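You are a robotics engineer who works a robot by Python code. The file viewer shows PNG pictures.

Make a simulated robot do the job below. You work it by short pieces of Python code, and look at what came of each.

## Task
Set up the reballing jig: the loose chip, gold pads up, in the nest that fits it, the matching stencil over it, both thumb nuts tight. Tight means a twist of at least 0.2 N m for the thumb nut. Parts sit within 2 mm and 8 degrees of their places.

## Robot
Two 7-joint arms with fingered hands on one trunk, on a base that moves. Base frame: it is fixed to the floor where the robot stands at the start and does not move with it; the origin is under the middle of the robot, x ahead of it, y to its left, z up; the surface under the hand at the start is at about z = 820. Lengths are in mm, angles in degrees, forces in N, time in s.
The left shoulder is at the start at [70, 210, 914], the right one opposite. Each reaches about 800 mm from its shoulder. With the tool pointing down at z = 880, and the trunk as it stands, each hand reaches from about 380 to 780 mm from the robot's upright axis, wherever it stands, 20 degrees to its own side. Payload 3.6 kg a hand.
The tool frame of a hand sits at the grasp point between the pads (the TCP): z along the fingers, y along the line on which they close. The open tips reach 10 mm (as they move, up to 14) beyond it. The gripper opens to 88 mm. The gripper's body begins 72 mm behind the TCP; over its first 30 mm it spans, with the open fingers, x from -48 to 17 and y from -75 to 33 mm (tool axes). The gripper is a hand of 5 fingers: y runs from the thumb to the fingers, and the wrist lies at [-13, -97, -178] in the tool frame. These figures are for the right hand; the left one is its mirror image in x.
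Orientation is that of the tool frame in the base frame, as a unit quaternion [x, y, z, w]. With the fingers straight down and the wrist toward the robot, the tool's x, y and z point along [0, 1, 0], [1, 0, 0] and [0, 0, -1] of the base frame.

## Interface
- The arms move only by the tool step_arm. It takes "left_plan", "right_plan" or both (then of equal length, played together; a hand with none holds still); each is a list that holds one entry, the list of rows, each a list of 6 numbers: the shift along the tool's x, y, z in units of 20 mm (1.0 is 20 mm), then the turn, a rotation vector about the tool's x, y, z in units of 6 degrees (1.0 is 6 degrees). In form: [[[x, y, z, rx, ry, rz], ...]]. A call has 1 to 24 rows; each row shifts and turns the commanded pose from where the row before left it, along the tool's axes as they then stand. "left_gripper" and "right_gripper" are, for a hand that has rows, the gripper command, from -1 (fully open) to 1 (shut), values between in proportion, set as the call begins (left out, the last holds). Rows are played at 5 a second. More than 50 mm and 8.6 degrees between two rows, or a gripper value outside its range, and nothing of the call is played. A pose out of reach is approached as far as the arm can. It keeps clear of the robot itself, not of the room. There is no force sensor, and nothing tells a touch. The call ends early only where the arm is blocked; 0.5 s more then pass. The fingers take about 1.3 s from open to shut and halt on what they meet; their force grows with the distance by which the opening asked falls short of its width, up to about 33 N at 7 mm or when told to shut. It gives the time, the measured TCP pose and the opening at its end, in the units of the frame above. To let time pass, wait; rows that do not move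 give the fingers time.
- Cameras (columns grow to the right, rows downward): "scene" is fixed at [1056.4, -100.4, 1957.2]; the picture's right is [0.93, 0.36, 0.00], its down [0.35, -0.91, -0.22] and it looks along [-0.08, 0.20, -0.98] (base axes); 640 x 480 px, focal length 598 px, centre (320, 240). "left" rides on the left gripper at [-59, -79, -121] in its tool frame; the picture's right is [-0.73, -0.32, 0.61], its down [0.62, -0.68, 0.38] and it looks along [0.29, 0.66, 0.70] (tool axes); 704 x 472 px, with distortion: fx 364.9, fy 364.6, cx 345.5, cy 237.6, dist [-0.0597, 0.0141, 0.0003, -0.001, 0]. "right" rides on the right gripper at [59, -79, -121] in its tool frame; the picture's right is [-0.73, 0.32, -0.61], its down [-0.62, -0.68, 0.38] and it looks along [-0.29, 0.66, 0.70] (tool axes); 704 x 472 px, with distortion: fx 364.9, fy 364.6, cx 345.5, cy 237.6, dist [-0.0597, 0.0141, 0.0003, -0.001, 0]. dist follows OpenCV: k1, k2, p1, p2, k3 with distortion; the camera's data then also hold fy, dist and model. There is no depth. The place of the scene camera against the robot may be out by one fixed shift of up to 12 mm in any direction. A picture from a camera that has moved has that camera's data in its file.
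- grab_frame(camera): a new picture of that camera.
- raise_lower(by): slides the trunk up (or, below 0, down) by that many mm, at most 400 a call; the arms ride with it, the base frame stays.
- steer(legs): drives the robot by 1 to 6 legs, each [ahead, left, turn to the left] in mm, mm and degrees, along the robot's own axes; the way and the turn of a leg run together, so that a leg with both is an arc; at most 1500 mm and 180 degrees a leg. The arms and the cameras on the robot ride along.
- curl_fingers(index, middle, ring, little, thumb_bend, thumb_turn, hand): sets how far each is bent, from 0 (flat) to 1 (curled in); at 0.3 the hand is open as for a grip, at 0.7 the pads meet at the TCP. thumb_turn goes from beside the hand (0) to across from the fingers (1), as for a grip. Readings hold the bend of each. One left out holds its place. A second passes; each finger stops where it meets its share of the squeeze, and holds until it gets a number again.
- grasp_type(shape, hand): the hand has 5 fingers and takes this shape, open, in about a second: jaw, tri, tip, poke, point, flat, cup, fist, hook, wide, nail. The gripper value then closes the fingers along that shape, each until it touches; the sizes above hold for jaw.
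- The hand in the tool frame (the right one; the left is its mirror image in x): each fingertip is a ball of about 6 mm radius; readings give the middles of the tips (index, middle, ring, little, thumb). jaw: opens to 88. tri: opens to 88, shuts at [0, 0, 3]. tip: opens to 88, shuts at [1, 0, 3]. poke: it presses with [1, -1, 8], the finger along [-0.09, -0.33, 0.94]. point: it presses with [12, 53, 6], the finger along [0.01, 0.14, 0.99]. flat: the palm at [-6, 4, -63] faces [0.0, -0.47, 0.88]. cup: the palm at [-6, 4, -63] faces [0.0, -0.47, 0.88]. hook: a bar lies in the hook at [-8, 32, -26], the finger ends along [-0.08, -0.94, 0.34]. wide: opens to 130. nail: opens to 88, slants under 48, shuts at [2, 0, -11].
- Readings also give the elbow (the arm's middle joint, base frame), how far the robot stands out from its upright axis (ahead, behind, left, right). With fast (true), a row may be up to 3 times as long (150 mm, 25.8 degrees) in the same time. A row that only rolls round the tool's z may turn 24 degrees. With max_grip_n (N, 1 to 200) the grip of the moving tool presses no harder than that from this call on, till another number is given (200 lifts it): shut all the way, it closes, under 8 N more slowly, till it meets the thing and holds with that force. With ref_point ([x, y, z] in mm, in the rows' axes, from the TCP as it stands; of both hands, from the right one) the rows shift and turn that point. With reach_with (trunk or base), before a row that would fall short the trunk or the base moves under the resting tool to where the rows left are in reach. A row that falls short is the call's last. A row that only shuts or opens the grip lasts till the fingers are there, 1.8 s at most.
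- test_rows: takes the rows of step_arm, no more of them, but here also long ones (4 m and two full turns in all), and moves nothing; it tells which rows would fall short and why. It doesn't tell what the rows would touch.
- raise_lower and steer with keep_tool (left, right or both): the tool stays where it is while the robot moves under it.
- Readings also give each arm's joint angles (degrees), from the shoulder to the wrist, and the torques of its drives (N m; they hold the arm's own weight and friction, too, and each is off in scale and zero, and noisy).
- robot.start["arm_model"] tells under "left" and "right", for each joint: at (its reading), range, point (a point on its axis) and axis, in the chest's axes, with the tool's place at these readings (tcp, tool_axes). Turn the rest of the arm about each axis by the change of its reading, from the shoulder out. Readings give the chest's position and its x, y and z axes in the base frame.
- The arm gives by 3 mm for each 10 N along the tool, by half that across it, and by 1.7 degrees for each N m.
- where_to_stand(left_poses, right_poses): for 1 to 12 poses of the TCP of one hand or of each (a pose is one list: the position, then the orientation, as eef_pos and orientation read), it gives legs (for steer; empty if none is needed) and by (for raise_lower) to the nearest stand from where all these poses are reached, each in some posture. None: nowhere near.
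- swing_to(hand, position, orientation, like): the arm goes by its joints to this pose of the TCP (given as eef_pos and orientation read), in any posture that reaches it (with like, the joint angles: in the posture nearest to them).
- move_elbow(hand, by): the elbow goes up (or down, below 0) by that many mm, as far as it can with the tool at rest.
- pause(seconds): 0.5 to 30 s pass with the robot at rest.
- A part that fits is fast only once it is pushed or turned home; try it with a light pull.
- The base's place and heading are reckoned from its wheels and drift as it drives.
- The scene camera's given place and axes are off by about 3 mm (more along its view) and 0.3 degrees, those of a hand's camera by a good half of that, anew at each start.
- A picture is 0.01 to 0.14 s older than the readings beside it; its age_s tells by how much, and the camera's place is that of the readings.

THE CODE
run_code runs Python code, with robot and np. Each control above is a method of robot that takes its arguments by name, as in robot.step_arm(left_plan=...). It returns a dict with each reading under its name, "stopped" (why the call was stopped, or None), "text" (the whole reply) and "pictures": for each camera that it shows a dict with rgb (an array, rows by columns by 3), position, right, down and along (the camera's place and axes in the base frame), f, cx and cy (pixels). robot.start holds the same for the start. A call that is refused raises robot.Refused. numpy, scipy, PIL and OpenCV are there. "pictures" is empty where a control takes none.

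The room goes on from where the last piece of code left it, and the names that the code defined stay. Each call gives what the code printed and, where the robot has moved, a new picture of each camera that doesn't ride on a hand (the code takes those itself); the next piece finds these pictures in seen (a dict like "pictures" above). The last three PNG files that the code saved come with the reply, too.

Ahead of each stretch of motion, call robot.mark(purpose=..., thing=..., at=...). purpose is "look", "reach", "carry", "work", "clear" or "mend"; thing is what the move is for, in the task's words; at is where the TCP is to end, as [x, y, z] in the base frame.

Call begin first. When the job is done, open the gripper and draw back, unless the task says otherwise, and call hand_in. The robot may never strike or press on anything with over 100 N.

Request:
begin()

```text
The code runs in /workdir/runs/start0.
time: 0.0
left_eef_pos: [471.6, 111.7, 987.1]
left_orientation: [0.707, 0.707, 0.0, 0.0]
left_gripper_width: 87.8
left_shape: jaw
left_bend: [0.3, 0.3, 0.3, 0.3, 0.3, 0.97]
left_fingertips: [[-5.3, 48.9, 1.5], [9.5, 50.5, 2.9], [22.5, 49.9, -0.6], [35.6, 48.3, -16.0], [-0.7, -49.9, 1.1]]
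left_joint angles: [142.5, 38.1, -105.7, 106.8, 99.9, -80.9, 66.2]
left_joint torques: [10.06, -3.48, 3.79, -3.29, -0.57, 0.16, -0.03]
left_elbow: [234.4, 382.3, 1110.8]
right_eef_pos: [495.3, -276.0, 1036.0]
right_orientation: [0.707, 0.707, -0.001, -0.001]
right_gripper_width: 87.5
right_shape: jaw
right_bend: [0.3, 0.3, 0.3, 0.3, 0.3, 0.97]
right_fingertips: [[5.2, 49.4, 1.1], [-9.1, 50.0, 2.4], [-22.8, 48.7, -0.7], [-35.6, 48.3, -16.5], [-0.5, -49.3, 0.1]]
right_joint angles: [153.6, 52.0, -119.9, 93.8, 105.6, -80.9, 36.4]
right_joint torques: [8.89, -5.47, 4.47, -2.34, -0.28, 0.41, 0.0]
right_elbow: [177.4, -434.9, 1094.5]
trunk travel left (down, up): [-450.0, 490.0]
robot x, y, heading: [-1.3, 1.0, -0.0]
stands out: [561.0, 267.0, 446.0, 513.0]
chest position: [1.7, 0.3, 914.6]
chest axes: [[1.0, 0.0, -0.0023], [0.0, 1.0, 0.0005], [0.0023, -0.0005, 1.0]]
at 0 s; pictures: scene
```

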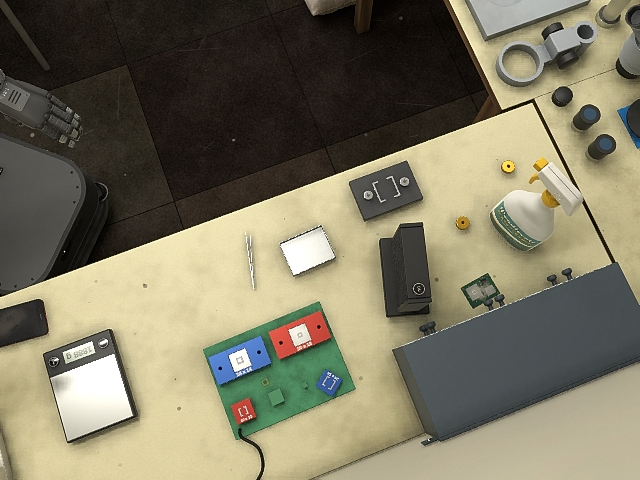

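```python
from PIL import Image
import cv2
print(robot.start.keys())
p=robot.start['pictures']['scene']
print({k:v for k,v in p.items() if k!='rgb'})
print(robot.start['arm_model'])
im=Image.fromarray(p['rgb'])
im.crop((190,280,380,460)).resize((1140,1080),Image.LANCZOS).save('a.png')
im.crop((330,140,590,340)).resize((1300,1000),Image.LANCZOS).save('b.png')
l=robot.grab_frame(camera='left'); r=robot.grab_frame(camera='right')
print(l.keys()); print(l['text'])
Image.fromarray(np.hstack([l['pictures']['left']['rgb'],r['pictures']['right']['rgb']])).save('c.png')
```

```text
dict_keys(['stopped', 'text', 'time', 'left_eef_pos', 'left_orientation', 'left_gripper_width', 'left_shape', 'left_bend', 'left_fingertips', 'left_joint angles', 'left_joint torques', 'left_elbow', 'right_eef_pos', 'right_orientation', 'right_gripper_width', 'right_shape', 'right_bend', 'right_fingertips', 'right_joint angles', 'right_joint torques', 'right_elbow', 'trunk travel left (down, up)', 'robot x, y, heading', 'stands out', 'chest position', 'chest axes', 'pictures', 'arm_model'])
{'position': array([1056.4, -100.4, 1957.2]), 'right': array([0.9336, 0.3584, 0.    ]), 'down': array([ 0.35  , -0.9116, -0.2154]), 'along': array([-0.0772,  0.2011, -0.9765]), 'f': 597.6, 'cx': 320.0, 'cy': 240.0, 'age_s': 0.047}
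{'left': {'at': [142.46, 38.15, -105.68, 106.78, 99.92, -80.87, 66.19], 'range': [[-66.0, 170.0], [-23.0, 147.0], [-147.0, 147.0], [2.0, 144.0], [-164.0, 164.0], [-81.0, 81.0], [-172.0, 172.0]], 'point': [[67.9, 142.8, 0.2], [67.9, 210.7, 0.2], [111.9, 267.6, 57.7], [231.2, 378.3, 200.7], [287.9, 305.0, 231.4], [369.8, 126.1, 254.2], [403.1, 126.1, 210.4]], 'axis': [[0.0, -1.0, 0.0005], [-0.7943, 0.0003, 0.6075], [-0.4777, -0.618, -0.6244], [0.6633, 0.2122, -0.7176], [-0.4135, 0.9032, -0.1151], [-0.7287, -0.4041, -0.553], [-0.6046, 0.0003, 0.7965]], 'slides': [False, False, False, False, False, False, False], 'tcp': [467.3, 113.4, 76.8], 'tool_axes': [[-0.0001, 1.0, -0.0005], [1.0, 0.0001, 0.0035], [0.0035, -0.0005, -1.0]]}, 'right': {'at': [153.61, 52.01, -119.86, 93.84, 105.57, -80.9, 36.36], 'range': [[-66.0, 170.0], [-23.0, 147.0], [-147.0, 147.0], [2.0, 144.0], [-164.0, 164.0], [-81.0, 81.0], [-172.0, 172.0]], 'point': [[67.9, -141.9, 0.4], [67.9, -209.9, 0.4], [93.0, -282.4, 51.2], [173.2, -436.0, 181.3], [250.5, -403.3, 231.1], [394.9, -287.3, 301.3], [428.2, -287.4, 257.5]], 'axis': [[0.0, -1.0, 0.0005], [0.8968, -0.0002, -0.4425], [0.2723, -0.7879, 0.5524], [-0.6041, 0.3068, 0.7355], [0.729, 0.5855, 0.3546], [0.4722, -0.8052, 0.3588], [0.6047, -0.0003, -0.7965]], 'slides': [False, False, False, False, False, False, False], 'tcp': [492.4, -274.8, 123.9], 'tool_axes': [[0.0001, 1.0, -0.0004], [1.0, -0.0001, 0.0036], [0.0036, -0.0004, -1.0]]}}
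dict_keys(['stopped', 'text', 'taken', 'pictures'])
taken
at 0 s; pictures: a.png, b.png, c.png
```

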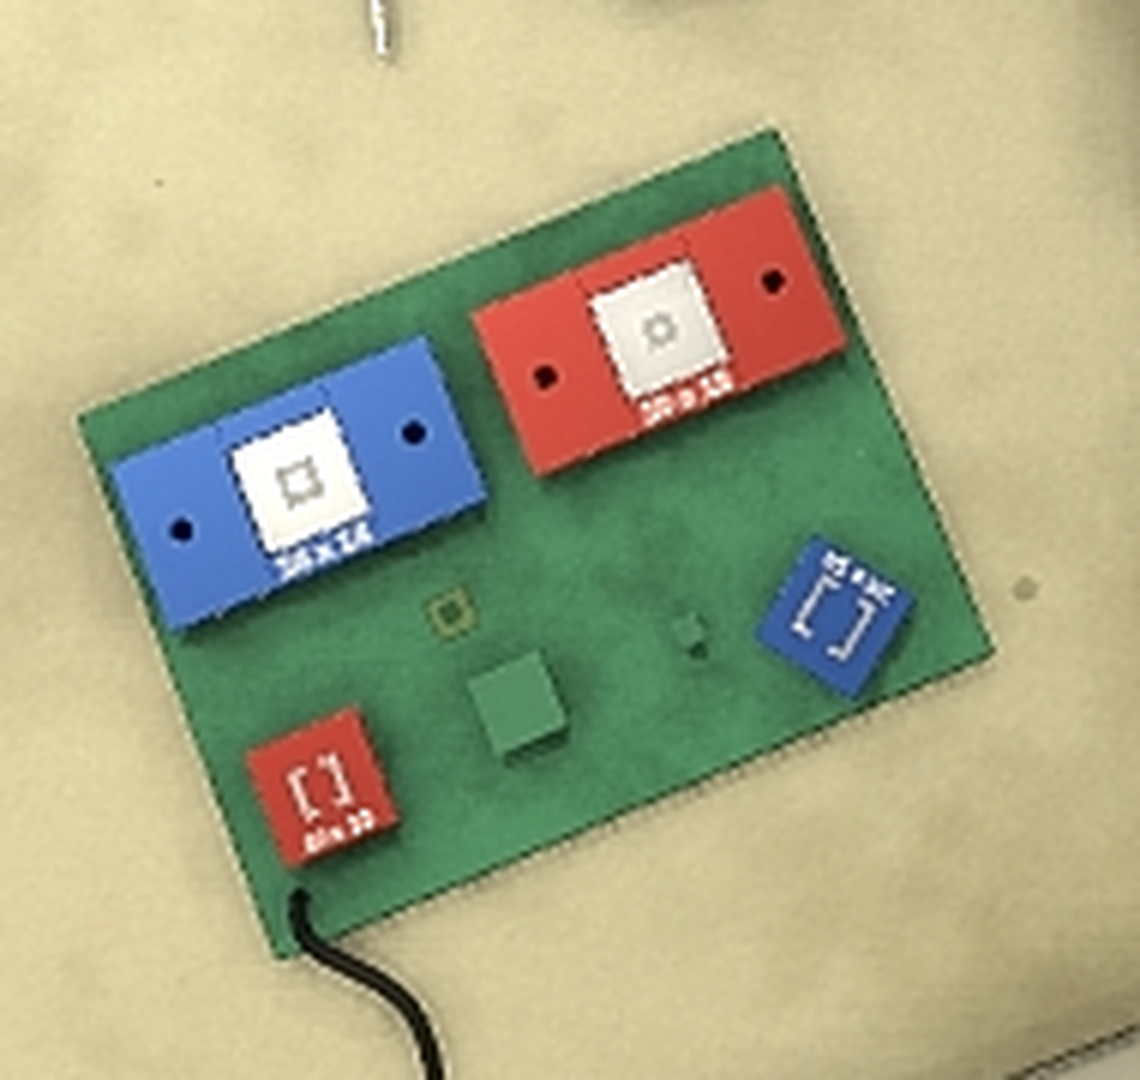

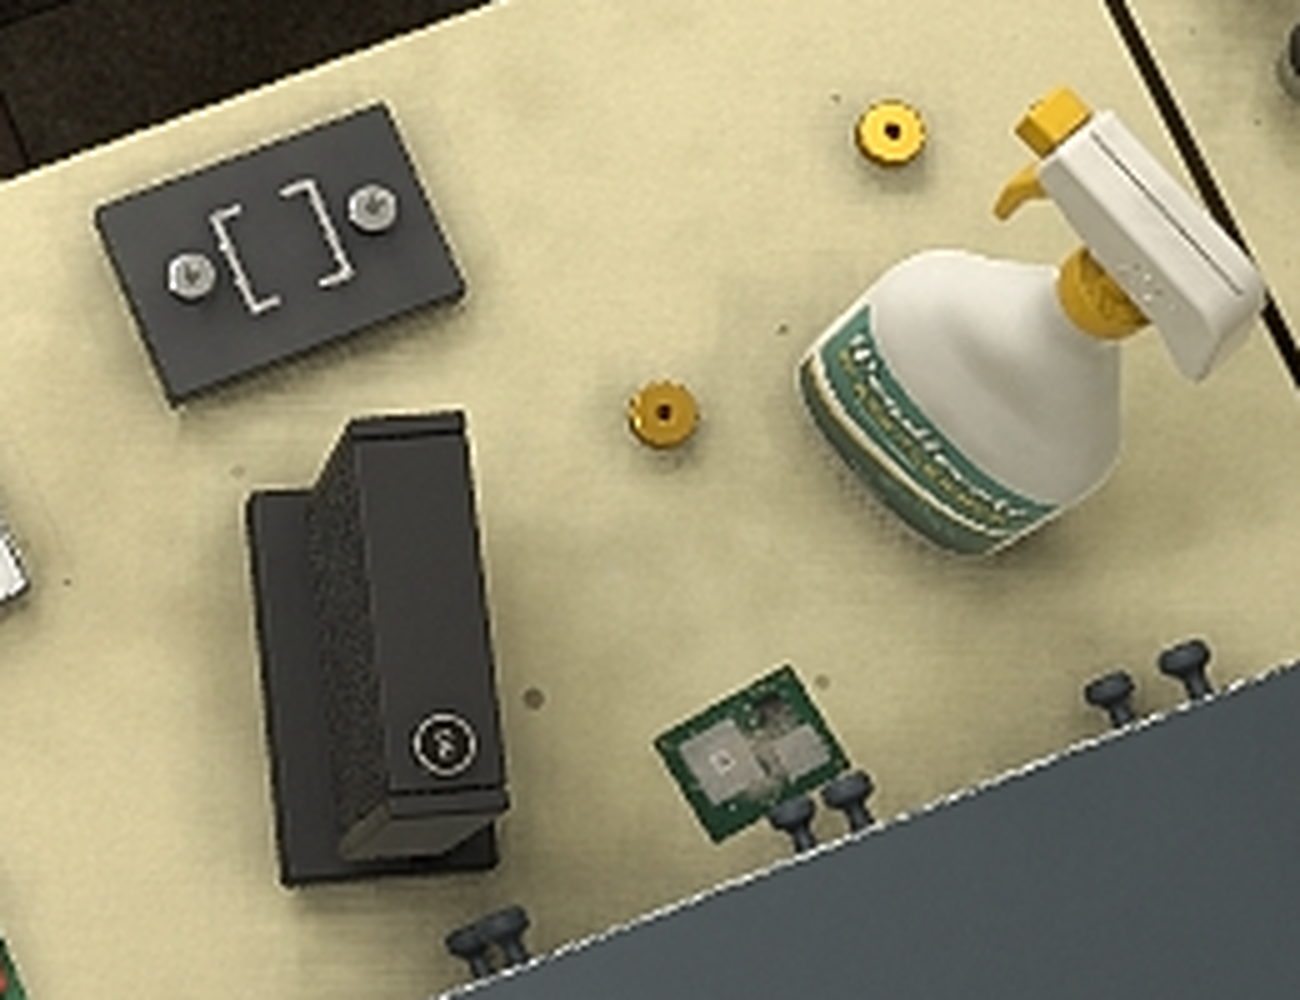

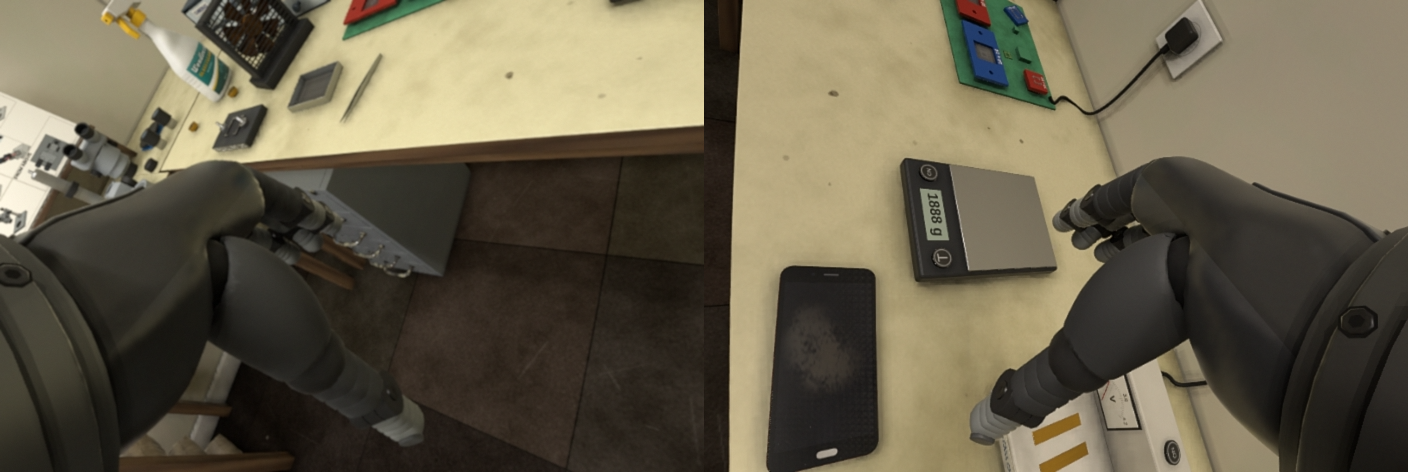

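```python
from scipy.spatial.transform import Rotation as Rot
np.set_printoptions(precision=1,suppress=True,linewidth=160)
S0=robot.start['pictures']['scene']
L0=l['pictures']['left']; R0=r['pictures']['right']
print({k:v for k,v in L0.items() if k!='rgb'})
print({k:v for k,v in R0.items() if k!='rgb'})
def KD(p):
    K=np.array([[p['f'],0,p['cx']],[0,p.get('fy',p['f']),p['cy']],[0,0,1.]])
    D=np.array(p.get('dist',[0,0,0,0,0]),float)
    return K,D
def RM(p): return np.array([p['right'],p['down'],p['along']],float)
def ray(p,u,v):
    K,D=KD(p)
    x=cv2.undistortPoints(np.array([[[u,v]]],float),K,D)[0,0]
    d=RM(p).T@np.array([x[0],x[1],1.]); return np.array(p['position'],float),d/np.linalg.norm(d)
def onz(p,u,v,z):
    o,d=ray(p,u,v); return o+d*(z-o[2])/d[2]
def proj(p,X):
    X=np.atleast_2d(np.array(X,float)); K,D=KD(p)
    Xc=(X-np.array(p['position']))@RM(p).T
    return cv2.projectPoints(Xc,np.zeros(3),np.zeros(3),K,D)[0][:,0]
def tri(obs):
    A=np.zeros((3,3));b=np.zeros(3); rs=[]
    for p,u,v in obs:
        o,d=ray(p,u,v); M=np.eye(3)-np.outer(d,d);A+=M;b+=M@o; rs.append((o,M))
    X=np.linalg.solve(A,b)
    return X,[round(float(np.linalg.norm(M@(X-o))),2) for o,M in rs]
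pts={'edge0':(0,297),'edge1':(500,112),'edge2':(535,100),'wall0':(330,475),'wall1':(430,440),'base':(386,189),'stud1':(368,195),'stud2':(404.5,181.5),'nut1':(462.6,222.5),'nut2':(508,166.5),'bluest':(240,360),'redst':(300,335),'chip':(265,382),'rednest':(243.5,411),'bluenest':(329,382.5),'block':(276,397),'small':(304.5,385),'tweez':(251,260),'tray':(307,251),'fan':(405,270),'bottle':(520,222),'scale':(90,385)}
for k,(u,v) in pts.items(): print(k,onz(S0,u,v,820))
Image.fromarray(R0['rgb']).crop((220,0,380,130)).resize((1280,1040),Image.LANCZOS).save('a.png')
Image.fromarray(L0['rgb']).crop((150,0,450,180)).resize((1500,900),Image.LANCZOS).save('b.png')
```

```text
{'position': array([ 392.3,   52.9, 1109.2]), 'right': array([-0.3, -0.7, -0.6]), 'down': array([-0.7,  0.6, -0.4]), 'along': array([ 0.7,  0.3, -0.7]), 'f': 364.9, 'cx': 345.5, 'cy': 237.6, 'fy': 364.6, 'dist': array([-0.1,  0. ,  0. , -0. ,  0. ]), 'model': 'radial', 'age_s': 0.033}
{'position': array([ 417. , -216.6, 1156.7]), 'right': array([ 0.3, -0.7,  0.6]), 'down': array([-0.7, -0.6, -0.4]), 'along': array([ 0.7, -0.3, -0.7]), 'f': 364.9, 'cx': 345.5, 'cy': 237.6, 'fy': 364.6, 'dist': array([-0.1,  0. ,  0. , -0. ,  0. ]), 'model': 'radial', 'age_s': 0.019}
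edge0 [ 436.2 -189.1  820. ]
edge1 [1214.1  516.   820. ]
edge2 [1273.4  567.2  820. ]
wall0 [1137.9 -262.6  820. ]
wall1 [1286.1 -141.6  820. ]
base [1051.7  277.6  820. ]
stud1 [1022.6  253.1  820. ]
stud2 [1080.9  305.5  820. ]
nut1 [1215.   266.9  820. ]
nut2 [1264.   409.5  820. ]
bluest [ 909.3 -133.8  820. ]
redst [997.  -50.7 820. ]
chip [ 967.9 -154.1  820. ]
rednest [ 950.6 -216.1  820. ]
bluenest [1078.9 -112.4  820. ]
block [ 997.  -171.7  820. ]
small [1038.2 -132.9  820. ]
tweez [856.1  49.  820. ]
tray [950.8 104.3 820. ]
fan [1140.7  137.2  820. ]
bottle [1319.8  308.2  820. ]
scale [ 667.7 -275.1  820. ]
at 0 s; pictures: a.png, b.png
```

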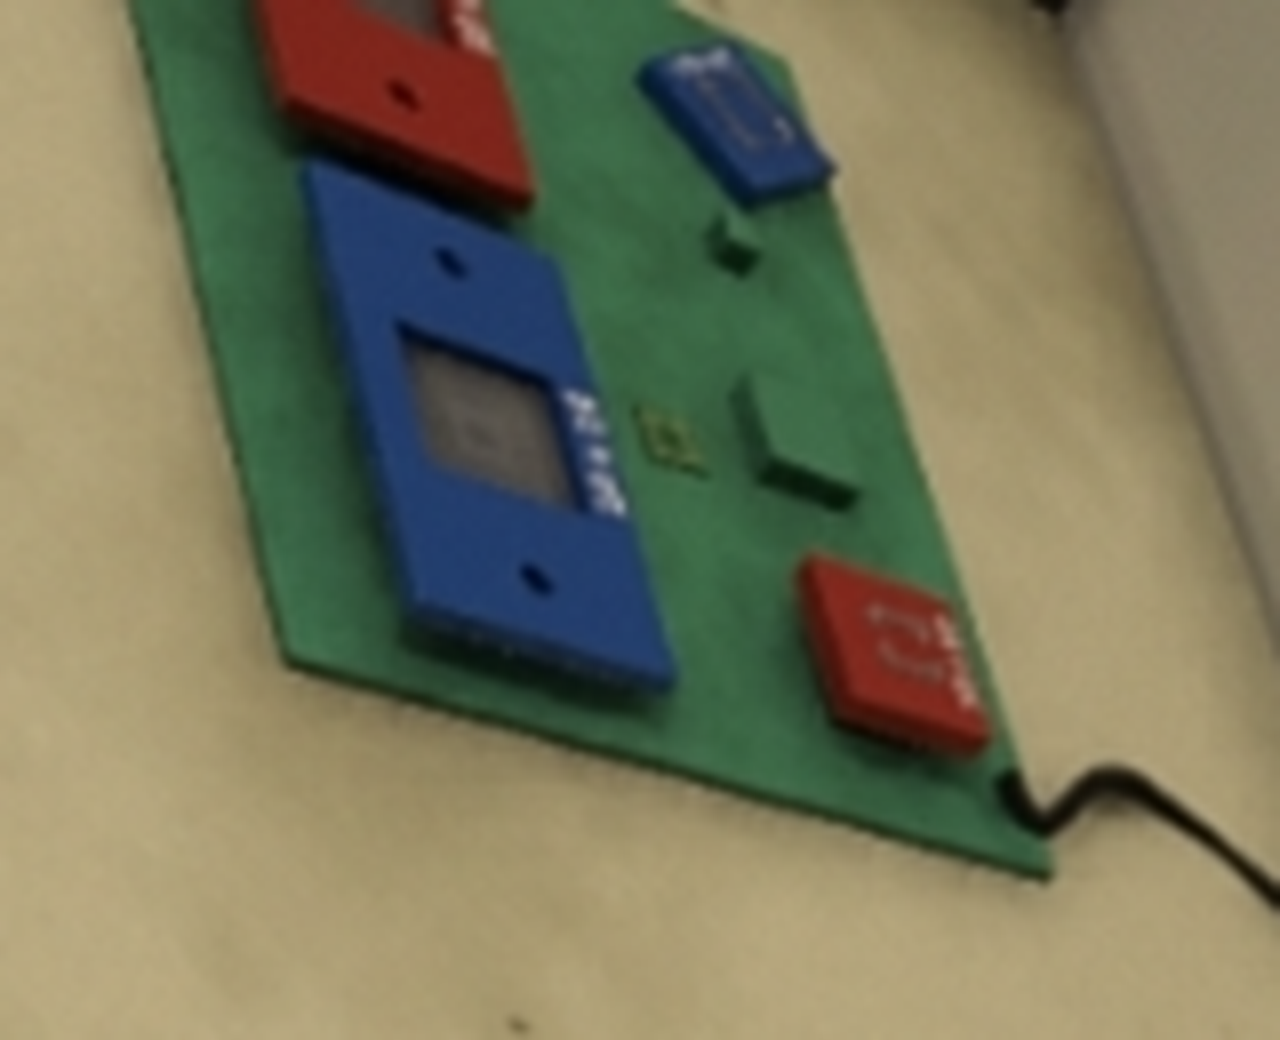

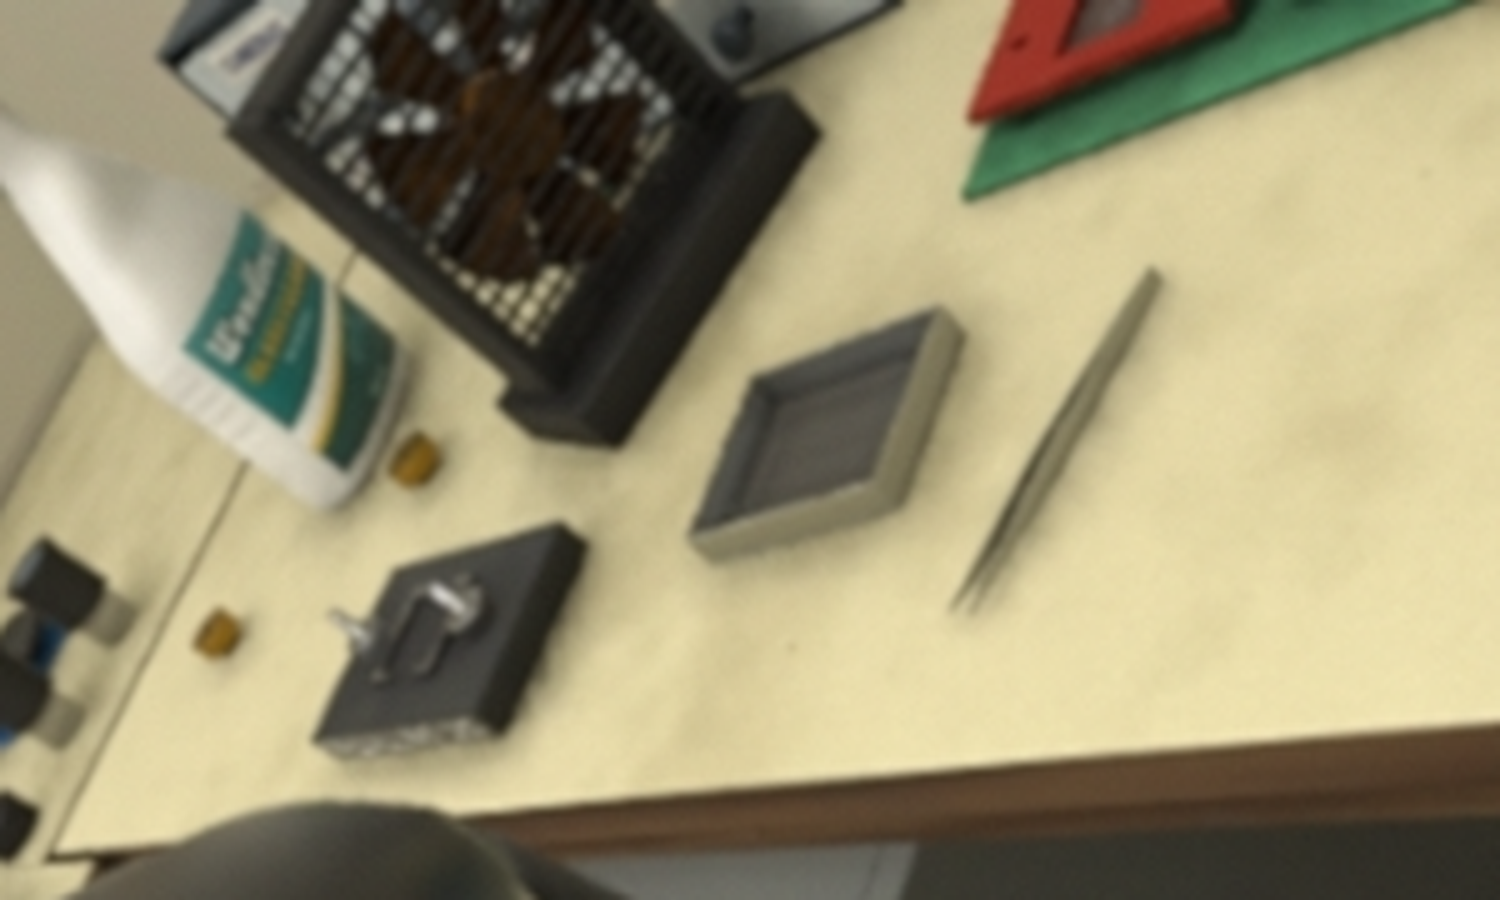

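```python
import time
e0=onz(S0,0,297,820);e1=onz(S0,500,112,820)
A_=(e1-e0)/np.linalg.norm(e1-e0); N_=np.array([A_[1],-A_[0],0]); print(np.degrees(np.arctan2(A_[1],A_[0])), e0@N_)
def T(X): X=np.array(X); return np.array([X@N_,X@A_,X[2]])
for k,(u,v) in pts.items(): print(k,T(onz(S0,u,v,820)))
for z in (0,100,200,300,400):
    print(z,[onz(S0,u,v,z)[:2] for u,v in ((85,175),(65,160),(0,135),(88,195),(60,255),(105,190))])
# triangulate few things
print('nut1',tri([(S0,462.6,222.5),(L0,150+415/5,458/5)]))
print('nut2',tri([(S0,508,166.5),(L0,150+218/5,632/5)]))
print('chip',tri([(S0,190+452/6-.5,280+612/6-.5),(R0,220+668/8-.5,438/8-.5)]))
print('bluehole',tri([(S0,190+181/6-.5,280+529/6-.5),(R0,220+537/8-.5,579/8-.5)]))
print('bluehole',tri([(S0,190+413/6-.5,280+433/6-.5),(R0,220+451/8-.5,262/8-.5)]))
print('matcorner',tri([(S0,190+79/6-.5,280+416/6-.5),(R0,220+286/8-.5,655/8-.5)]))
print('matcorner',tri([(S0,190+775/6-.5,280+128/6-.5),(L0,150+965/5-.5,195/5-.5)]))
Image.fromarray(S0['rgb']).resize((1600,1200),Image.LANCZOS).save('a.png')
Image.fromarray(L0['rgb']).resize((1408,944),Image.LANCZOS).point(lambda v:int(255*(v/255)**0.6)).save('b.png')
```

```text
42.19059709680646 433.0757647109733
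edge0 [433.1 196.2 820. ]
edge1 [ 433.1 1246.1  820. ]
edge2 [ 435.  1324.4  820. ]
wall0 [958.8 666.7 820. ]
wall1 [968.7 857.8 820. ]
base [500.6 965.7 820. ]
stud1 [499.2 927.6 820. ]
stud2 [ 499.6 1006.   820. ]
nut1 [ 618.3 1079.4  820. ]
nut2 [ 545.5 1211.6  820. ]
bluest [709.8 583.9 820. ]
redst [707.1 704.6 820. ]
chip [764.2 613.7 820. ]
rednest [798.6 559.2 820. ]
bluenest [807.9 723.8 820. ]
block [796.8 623.4 820. ]
small [795.7 680.  820. ]
tweez [538.7 667.2 820. ]
tray [561.2 774.5 820. ]
fan [664.4 937.3 820. ]
bottle [ 658.1 1184.9  820. ]
scale [652.3 310.  820. ]
0 [array([ 65.8, 226.8]), array([-22.6, 251.1]), array([-275.2,  252.7]), array([106.6, 165.8]), array([110.4, -56. ]), array([153.1, 202.7])]
100 [array([116.4, 210.1]), array([ 32.6, 233.2]), array([-207.2,  234.7]), array([155.2, 152.2]), array([158.7, -58.2]), array([199.2, 187.2])]
200 [array([167. , 193.3]), array([ 87.7, 215.2]), array([-139.1,  216.6]), array([203.7, 138.6]), array([207.1, -60.5]), array([245.4, 171.7])]
300 [array([217.6, 176.6]), array([142.8, 197.2]), array([-71.1, 198.6]), array([252.2, 125. ]), array([255.4, -62.8]), array([291.6, 156.2])]
400 [array([268.2, 159.9]), array([197.9, 179.3]), array([ -3. , 180.6]), array([300.7, 111.4]), array([303.7, -65.1]), array([337.7, 140.7])]
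nut1 (array([1213.8,  262.7,  829.5]), [1.06, 1.06])
nut2 (array([1262.5,  403.5,  829.7]), [1.51, 1.51])
chip (array([ 968. , -151.7,  831. ]), [1.1, 1.1])
bluehole (array([ 882.8, -158.1,  843.1]), [1.0, 1.0])
bluehole (array([ 937.7, -106.2,  843.3]), [1.08, 1.08])
matcorner (array([ 837.5, -138.5,  828.3]), [1.14, 1.14])
matcorner (array([1006.9,   22. ,  824.7]), [0.42, 0.42])
at 0 s; pictures: a.png, b.png
```

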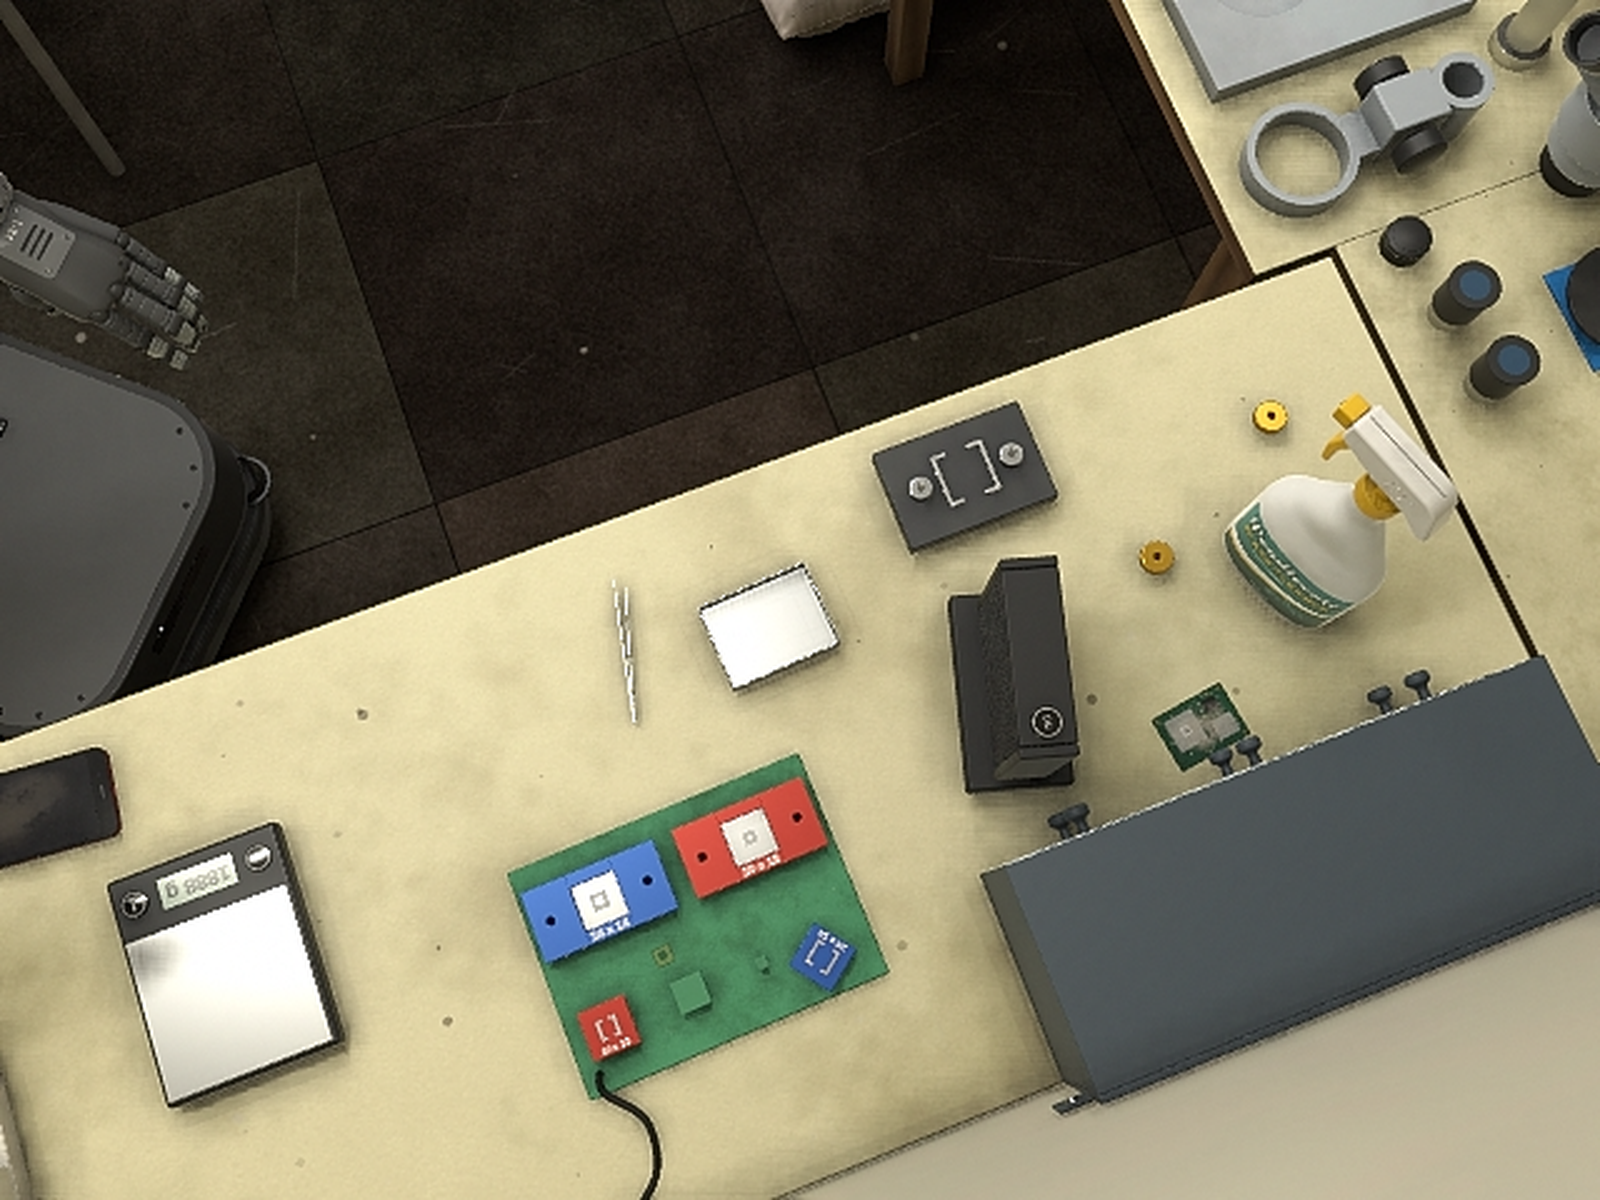

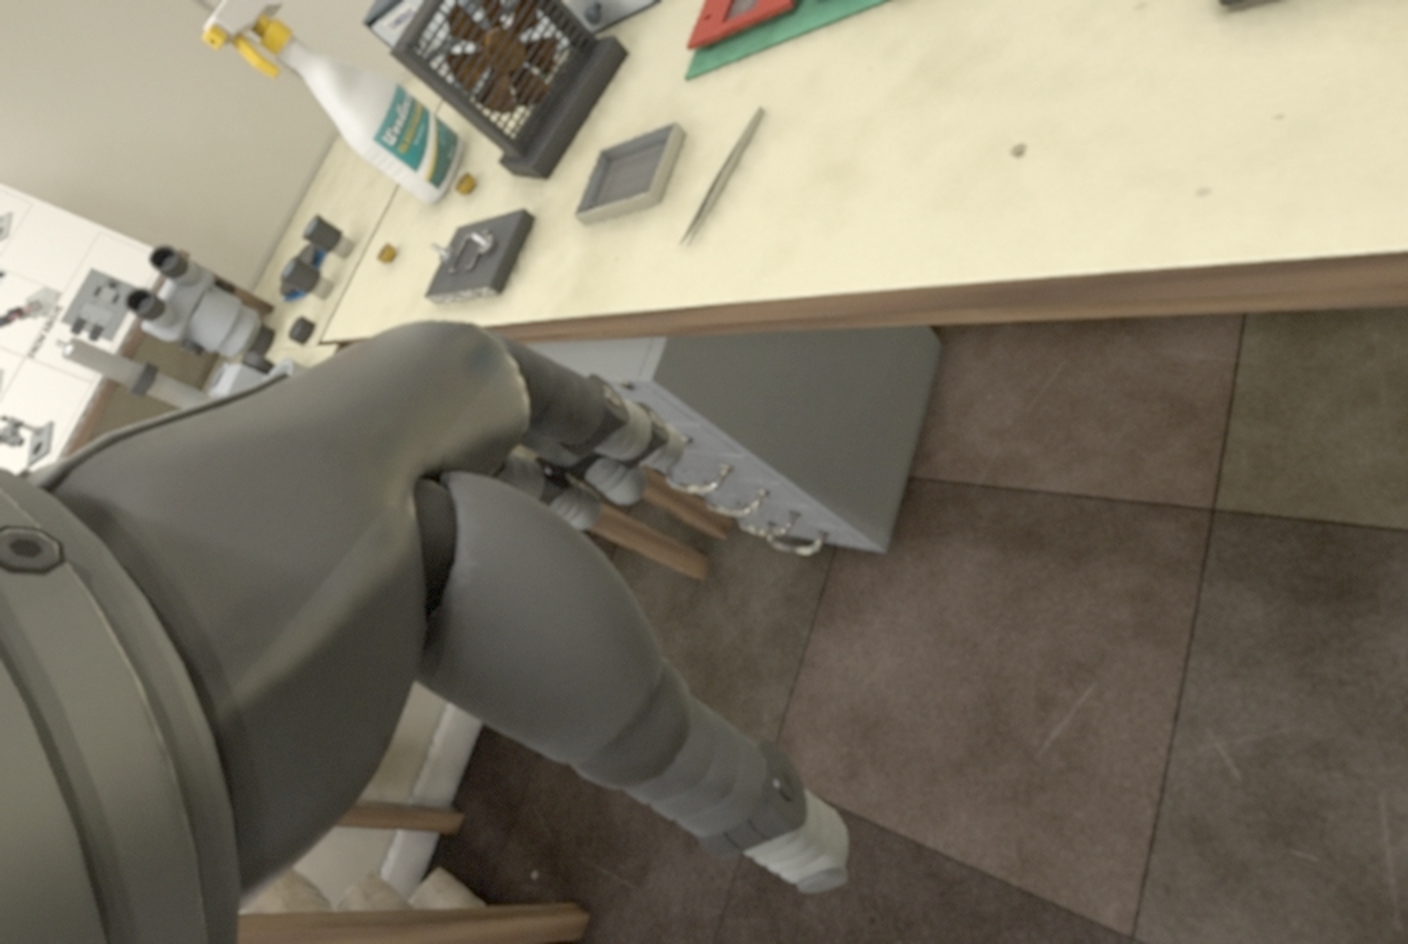

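```python
for k,(u,v,z) in {'leg':(362,32,0),'pillow':(315,14,50),'pole':(47,69,0),'side1':(446,0,820),'side2':(500,108,820),'sideleg':(478,118,0)}.items(): print(k,T(onz(S0,u,v,z)))
for k,(u,v,z) in {'cab':(886,551,0),'cab2':(940,345,0),'leg1':(705,575,0),'leg2':(728,535,0),'leg3':(586,920,0),'leg4':(460,822,0)}.items(): print(k,T(onz(L0,u/2,v/2,z)))
X,e=tri([(S0,541,162),(L0,212/2,38/2)]);print('nozzle',T(X),e)
X,e=tri([(S0,401,224),(L0,393/2,52/2)]);print('fan top',T(X),e)
for u,v in((401,224),(423,223),(431,301),(408,302)): print('fan top',T(onz(S0,u,v,X[2])))
for u,v in((380,239),(387,317),(429,314)): print('fan base',T(onz(S0,u,v,840)))
for z in (950,1000,1050): print('box',T(onz(S0,393,349,z)),T(onz(S0,440,440,z)))
for u,v in ((490,215),(500,195),(525,250),(553,232),(540,190)): print('bottle',T(onz(S0,u,v,900)))
AM=robot.start['arm_model']
def fk(h,q,full=False):
    m=AM[h]; R=np.eye(3); t=np.zeros(3); P=[];Ax=[]
    for i in range(7):
        a=np.array(m['axis'][i]);a=a/np.linalg.norm(a);p=np.array(m['point'][i])
        P.append(R@p+t);Ax.append(R@a)
        Ri=Rot.from_rotvec(a*np.radians(q[i]-m['at'][i])).as_matrix()
        t=R@(p-Ri@p)+t; R=R@Ri
    pos=R@np.array(m['tcp'])+t; Rt=R@np.array(m['tool_axes']).T
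    return (pos,Rt,np.array(P),np.array(Ax)) if full else (pos,Rt)
def ik(h,pos,Rt,q0,it=80,center=0.0):
    rg=np.array(AM[h]['range']); q=np.array(q0,float); mid=rg.mean(1); half=(rg[:,1]-rg[:,0])/2
    for _ in range(it):
        p,R,P,Ax=fk(h,q,True)
        e=np.r_[pos-p,200*Rot.from_matrix(Rt@R.T).as_rotvec()]
        J=np.vstack([np.cross(Ax,p-P).T,200*Ax.T])
        free=np.ones(7)
        for k in range(3):
            Jf=J*free
            Ji=Jf.T@np.linalg.inv(Jf@Jf.T+25*np.eye(6))
            dq=Ji@e
            if center:
                g=-center*((q-mid)/half)**7*free; dq=dq+(np.eye(7)-Ji@Jf)@g
            dq=np.degrees(dq)
            bad=((q<=rg[:,0]+.01)&(dq<0))|((q>=rg[:,1]-.01)&(dq>0))
            if not (bad&(free>0)).any(): break
            free[bad]=0
        dq*=min(1,10/max(1e-9,np.abs(dq).max()))
        q=np.clip(q+dq,rg[:,0],rg[:,1])
        if not center and np.linalg.norm(e)<0.05: break
    p,R=fk(h,q)
    return q,np.linalg.norm(pos-p),np.degrees(Rot.from_matrix(Rt@R.T).magnitude())
RD=np.array([[0,1,0],[1,0,0],[0,0,-1.]]).T
def Rz(d): return Rot.from_euler('z',d,degrees=True).as_matrix()
def Rx(d): return Rot.from_euler('x',d,degrees=True).as_matrix()
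def Ry(d): return Rot.from_euler('y',d,degrees=True).as_matrix()
def margin(h,q):
    rg=np.array(AM[h]['range']); return np.minimum(q-rg[:,0],rg[:,1]-q).min()
t=time.time()
for h,pos in (('right',[420,0,-60]),('right',[420,-100,-60]),('right',[500,-100,-60]),('right',[420,0,-200]),('right',[420,-100,-200])):
    out=[]
    for sgn in (1,-1):
        q=AM[h]['at']
        for yaw in range(0,181,20):
            q,ep,er=ik(h,np.array(pos,float),Rz(sgn*yaw)@RD,q,it=40,center=0.2)
            if ep>2 or er>1: break
            out.append((sgn*yaw,int(margin(h,q))))
    print(pos,sorted(out))
print(time.time()-t)
```

```text
leg [-285.  1293.2    0. ]
pillow [-384.3 1148.9   50. ]
pole [-556.4  186.6    0. ]
side1 [ 157.4 1247.1  820. ]
side2 [ 425.1 1249.8  820. ]
sideleg [ 172.8 1547.3    0. ]
cab [490.2 912.5   0. ]
cab2 [889.4 915.7   0. ]
leg1 [ 378.8 1280.     0. ]
leg2 [ 467.7 1255.7    0. ]
leg3 [-292.6 1287.4    0. ]
leg4 [-296.3 1735.8    0. ]
nozzle [ 612.5 1148.5 1079.7] [0.81, 0.81]
fan top [603.5 932.3 982. ] [3.95, 3.95]
fan top [606.8 929.9 982. ]
fan top [618.6 965.1 982. ]
fan top [744.  925.3 982. ]
fan top [732.  889.6 982. ]
fan base [593.8 912.2 840. ]
fan base [736.  867.6 840. ]
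fan base [759.2 942.7 840. ]
box [793.2 841.6 950. ] [953.3 856.5 950. ]
box [ 792.7  835.3 1000. ] [ 944.9  849.4 1000. ]
box [ 792.2  829.  1050. ] [ 936.5  842.4 1050. ]
bottle [ 635.1 1106.3  900. ]
bottle [ 607.1 1139.4  900. ]
bottle [ 717.4 1137.9  900. ]
bottle [ 705.6 1199.7  900. ]
bottle [ 625.1 1212.3  900. ]
[420, 0, -60] [(-80, 0), (-60, 1), (-40, 6), (-20, 10), (0, 13), (0, 13), (20, 17), (40, 21), (60, 24), (80, 22), (100, 15), (120, 7), (140, 0)]
[420, -100, -60] [(-80, 0), (-60, 3), (-40, 6), (-20, 8), (0, 10), (0, 10), (20, 12), (40, 15), (60, 20), (80, 17), (100, 11), (120, 3), (140, 0)]
[500, -100, -60] [(-80, 0), (-60, 2), (-40, 6), (-20, 9), (0, 12), (0, 12), (20, 17), (40, 21), (60, 20), (80, 14), (100, 6), (120, 0)]
[420, 0, -200] [(-100, 0), (-80, 3), (-60, 7), (-40, 10), (-20, 11), (0, 13), (0, 13), (20, 15), (40, 16), (60, 21), (80, 27), (100, 23), (120, 16), (140, 8), (160, 0), (180, 0)]
[420, -100, -200] [(-100, 3), (-80, 6), (-60, 9), (-40, 8), (-20, 8), (0, 7), (0, 7), (20, 7), (40, 10), (60, 16), (80, 23), (100, 19), (120, 12), (140, 5), (160, 0), (180, 0)]
1.6315333843231201
at 0 s; pictures: none, as the robot has not moved
```

```python
def show(p,box,s,name,gam=1.0,pts=None,grid=0):
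    im=Image.fromarray(p['rgb']).crop(box).resize((int((box[2]-box[0])*s),int((box[3]-box[1])*s)),Image.BICUBIC)
    if gam!=1: im=im.point(lambda v:int(255*(v/255)**gam))
    a=np.array(im)
    if grid:
        for u in range((box[0]//grid+1)*grid,box[2],grid):
            x=int((u+.5-box[0])*s); cv2.line(a,(x,0),(x,10),(255,255,0),1); cv2.putText(a,str(u),(x-12,22),0,0.4,(255,255,0),1)
        for v in range((box[1]//grid+1)*grid,box[3],grid):
            y=int((v+.5-box[1])*s); cv2.line(a,(0,y),(10,y),(255,255,0),1); cv2.putText(a,str(v),(12,y+4),0,0.4,(255,255,0),1)
    if pts is not None:
        for u,v in pts:
            if abs(u)<1e4 and abs(v)<1e4: cv2.drawMarker(a,(int(round((u+.5-box[0])*s-.5)),int(round((v+.5-box[1])*s-.5))),(255,0,255),cv2.MARKER_CROSS,9,1)
    if name: Image.fromarray(a).save(name)
    return a
X,e=tri([(S0,613,263),(L0,182.2,12)]);print('box top left',T(X),e)
print(T(onz(S0,393,349,X[2])),T(onz(S0,440,440,X[2])))
print('box bottom',T(onz(L0,330,0.5,820)))
show(L0,(80,0,340,140),5,'a.png',0.7,grid=20)
show(R0,(300,0,600,150),4,'b.png',0.7,grid=20)
show(S0,(370,140,640,460),4,'c.png',0.7,grid=20)
```

```text
box top left [ 795.1 1243.2  960.6] [0.36, 0.36]
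[793.1 840.3 960.6] [951.6 855.  960.6]
box bottom [797.5 860.2 820. ]
at 0 s; pictures: a.png, b.png, c.png
```

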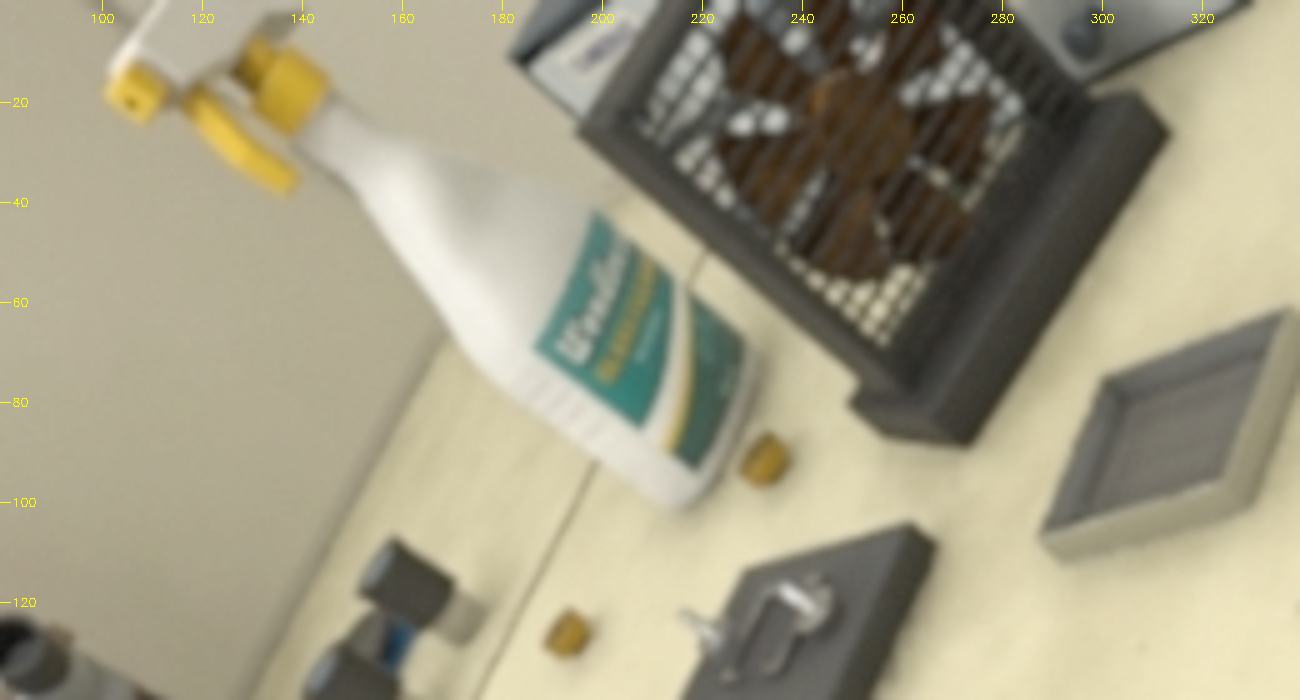

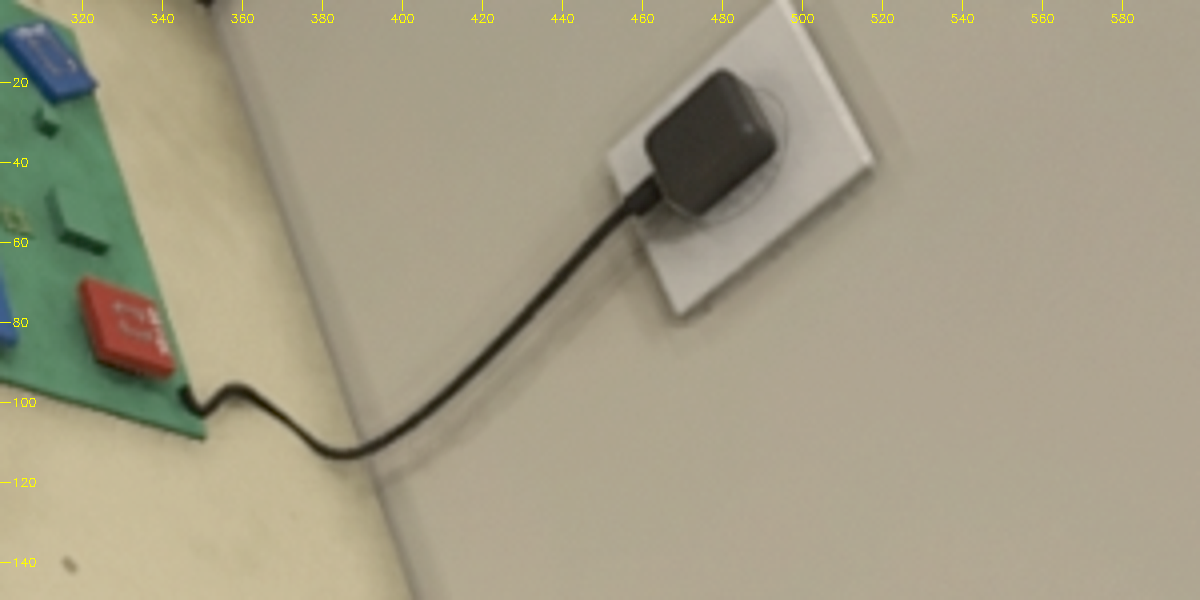

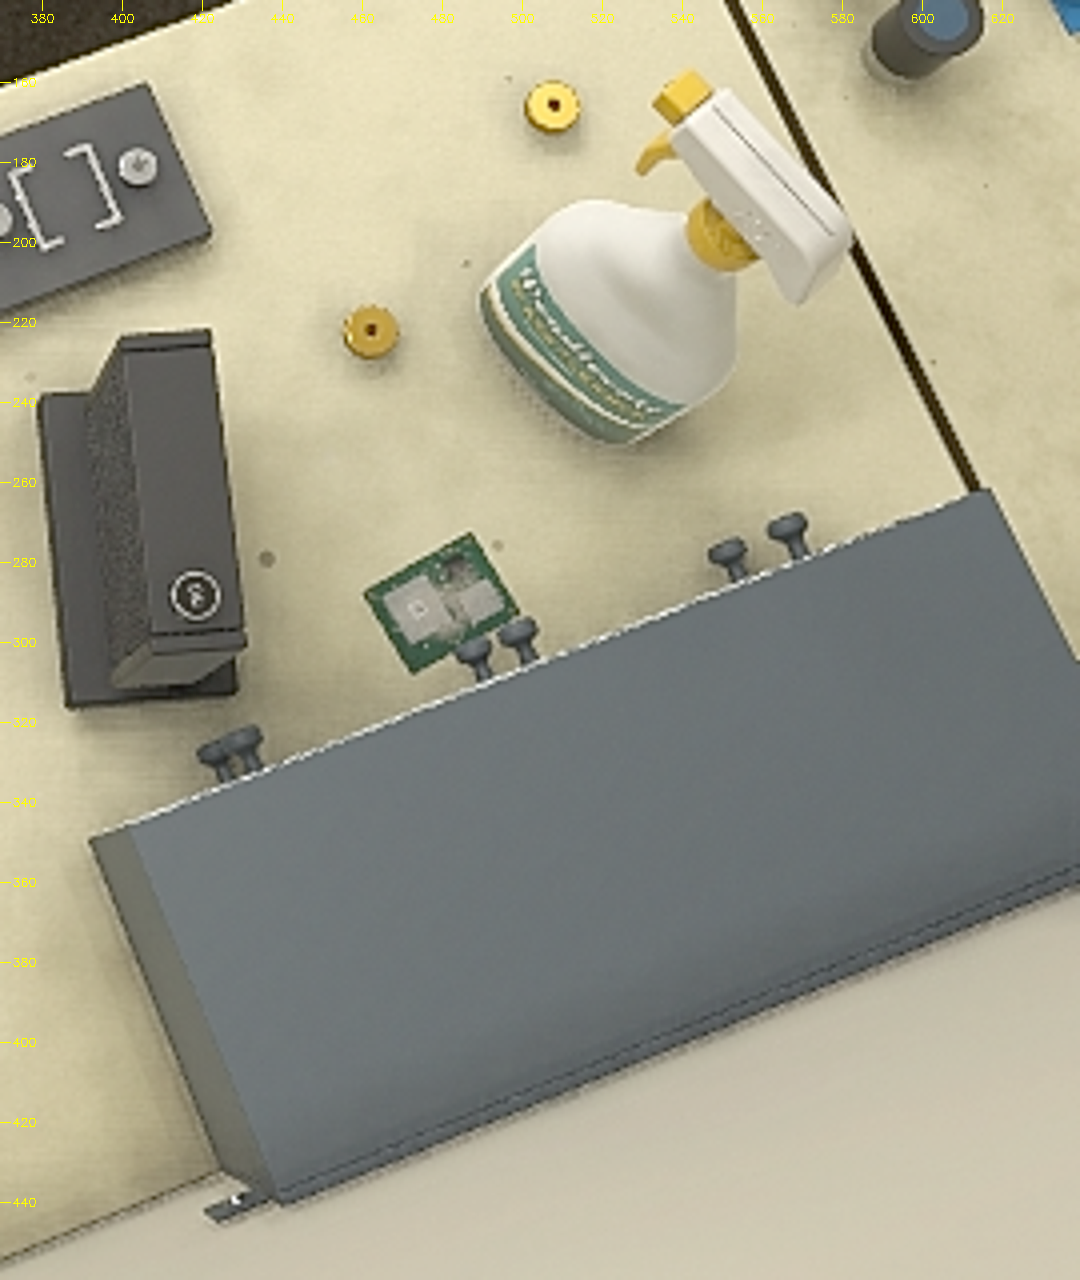

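```python
def bestik(h,pos,Rt,seeds=None):
    best=None
    for q0 in (seeds or [AM[h]['at'],[90,40,-90,90,90,-40,0],[60,30,-45,90,60,-30,20]]):
        q,ep,er=ik(h,pos,Rt,q0,it=30,center=0.2); q,ep,er=ik(h,pos,Rt,q,it=15)
        m=margin(h,q) if ep<1 and er<.5 else -ep-3*er
        if best is None or m>best[0]: best=(m,q)
    return best
def rel(stand,n,a,z,yaw):
    n0,a0,hd,dz=stand
    return Rz(-hd)@np.array([n-n0,a-a0,z-914.6-dz]),Rz(yaw-hd)@RD
jobs=[('right',808,724,838,-51),('left',808,724,838,-51),('right',764,614,830,92),('right',710,584,840,0),('right',500,966,850,0),('right',500,966,900,0),('left',500,966,850,0),('left',618,1079,830,-15),('left',545,1212,830,0)]
t=time.time()
for stand in [(170,750,0,0),(170,750,0,120),(170,750,0,240),(170,820,0,120),(170,820,0,240),(140,780,0,120),(170,700,10,120),(170,800,-10,120),(170,850,-15,120)]:
    print(stand,[int(bestik(j[0],*rel(stand,*j[1:]))[0]) for j in jobs])
print(time.time()-t)
```

```text
(170, 750, 0, 0) [0, 21, 1, 13, 1, 3, -36, 11, 24]
(170, 750, 0, 120) [1, 31, 10, 17, -9, 0, -71, 19, 21]
(170, 750, 0, 240) [3, 33, 15, 22, -21, -18, -36, 26, 28]
(170, 820, 0, 120) [4, 24, 6, 19, 5, 8, -64, 13, 9]
(170, 820, 0, 240) [6, 19, 11, 28, 1, 2, -29, 20, 17]
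(140, 780, 0, 120) [1, 25, 3, 20, 1, 3, -43, 22, 20]
(170, 700, 10, 120) [0, 25, 16, 11, -7, 0, -28, 32, 34]
(170, 800, -10, 120) [2, 33, 1, 22, -7, 0, -104, 8, 10]
(170, 850, -15, 120) [3, 33, -12, 26, 0, 3, -107, 2, 1]
4.293803691864014
at 0 s; pictures: none, as the robot has not moved
```

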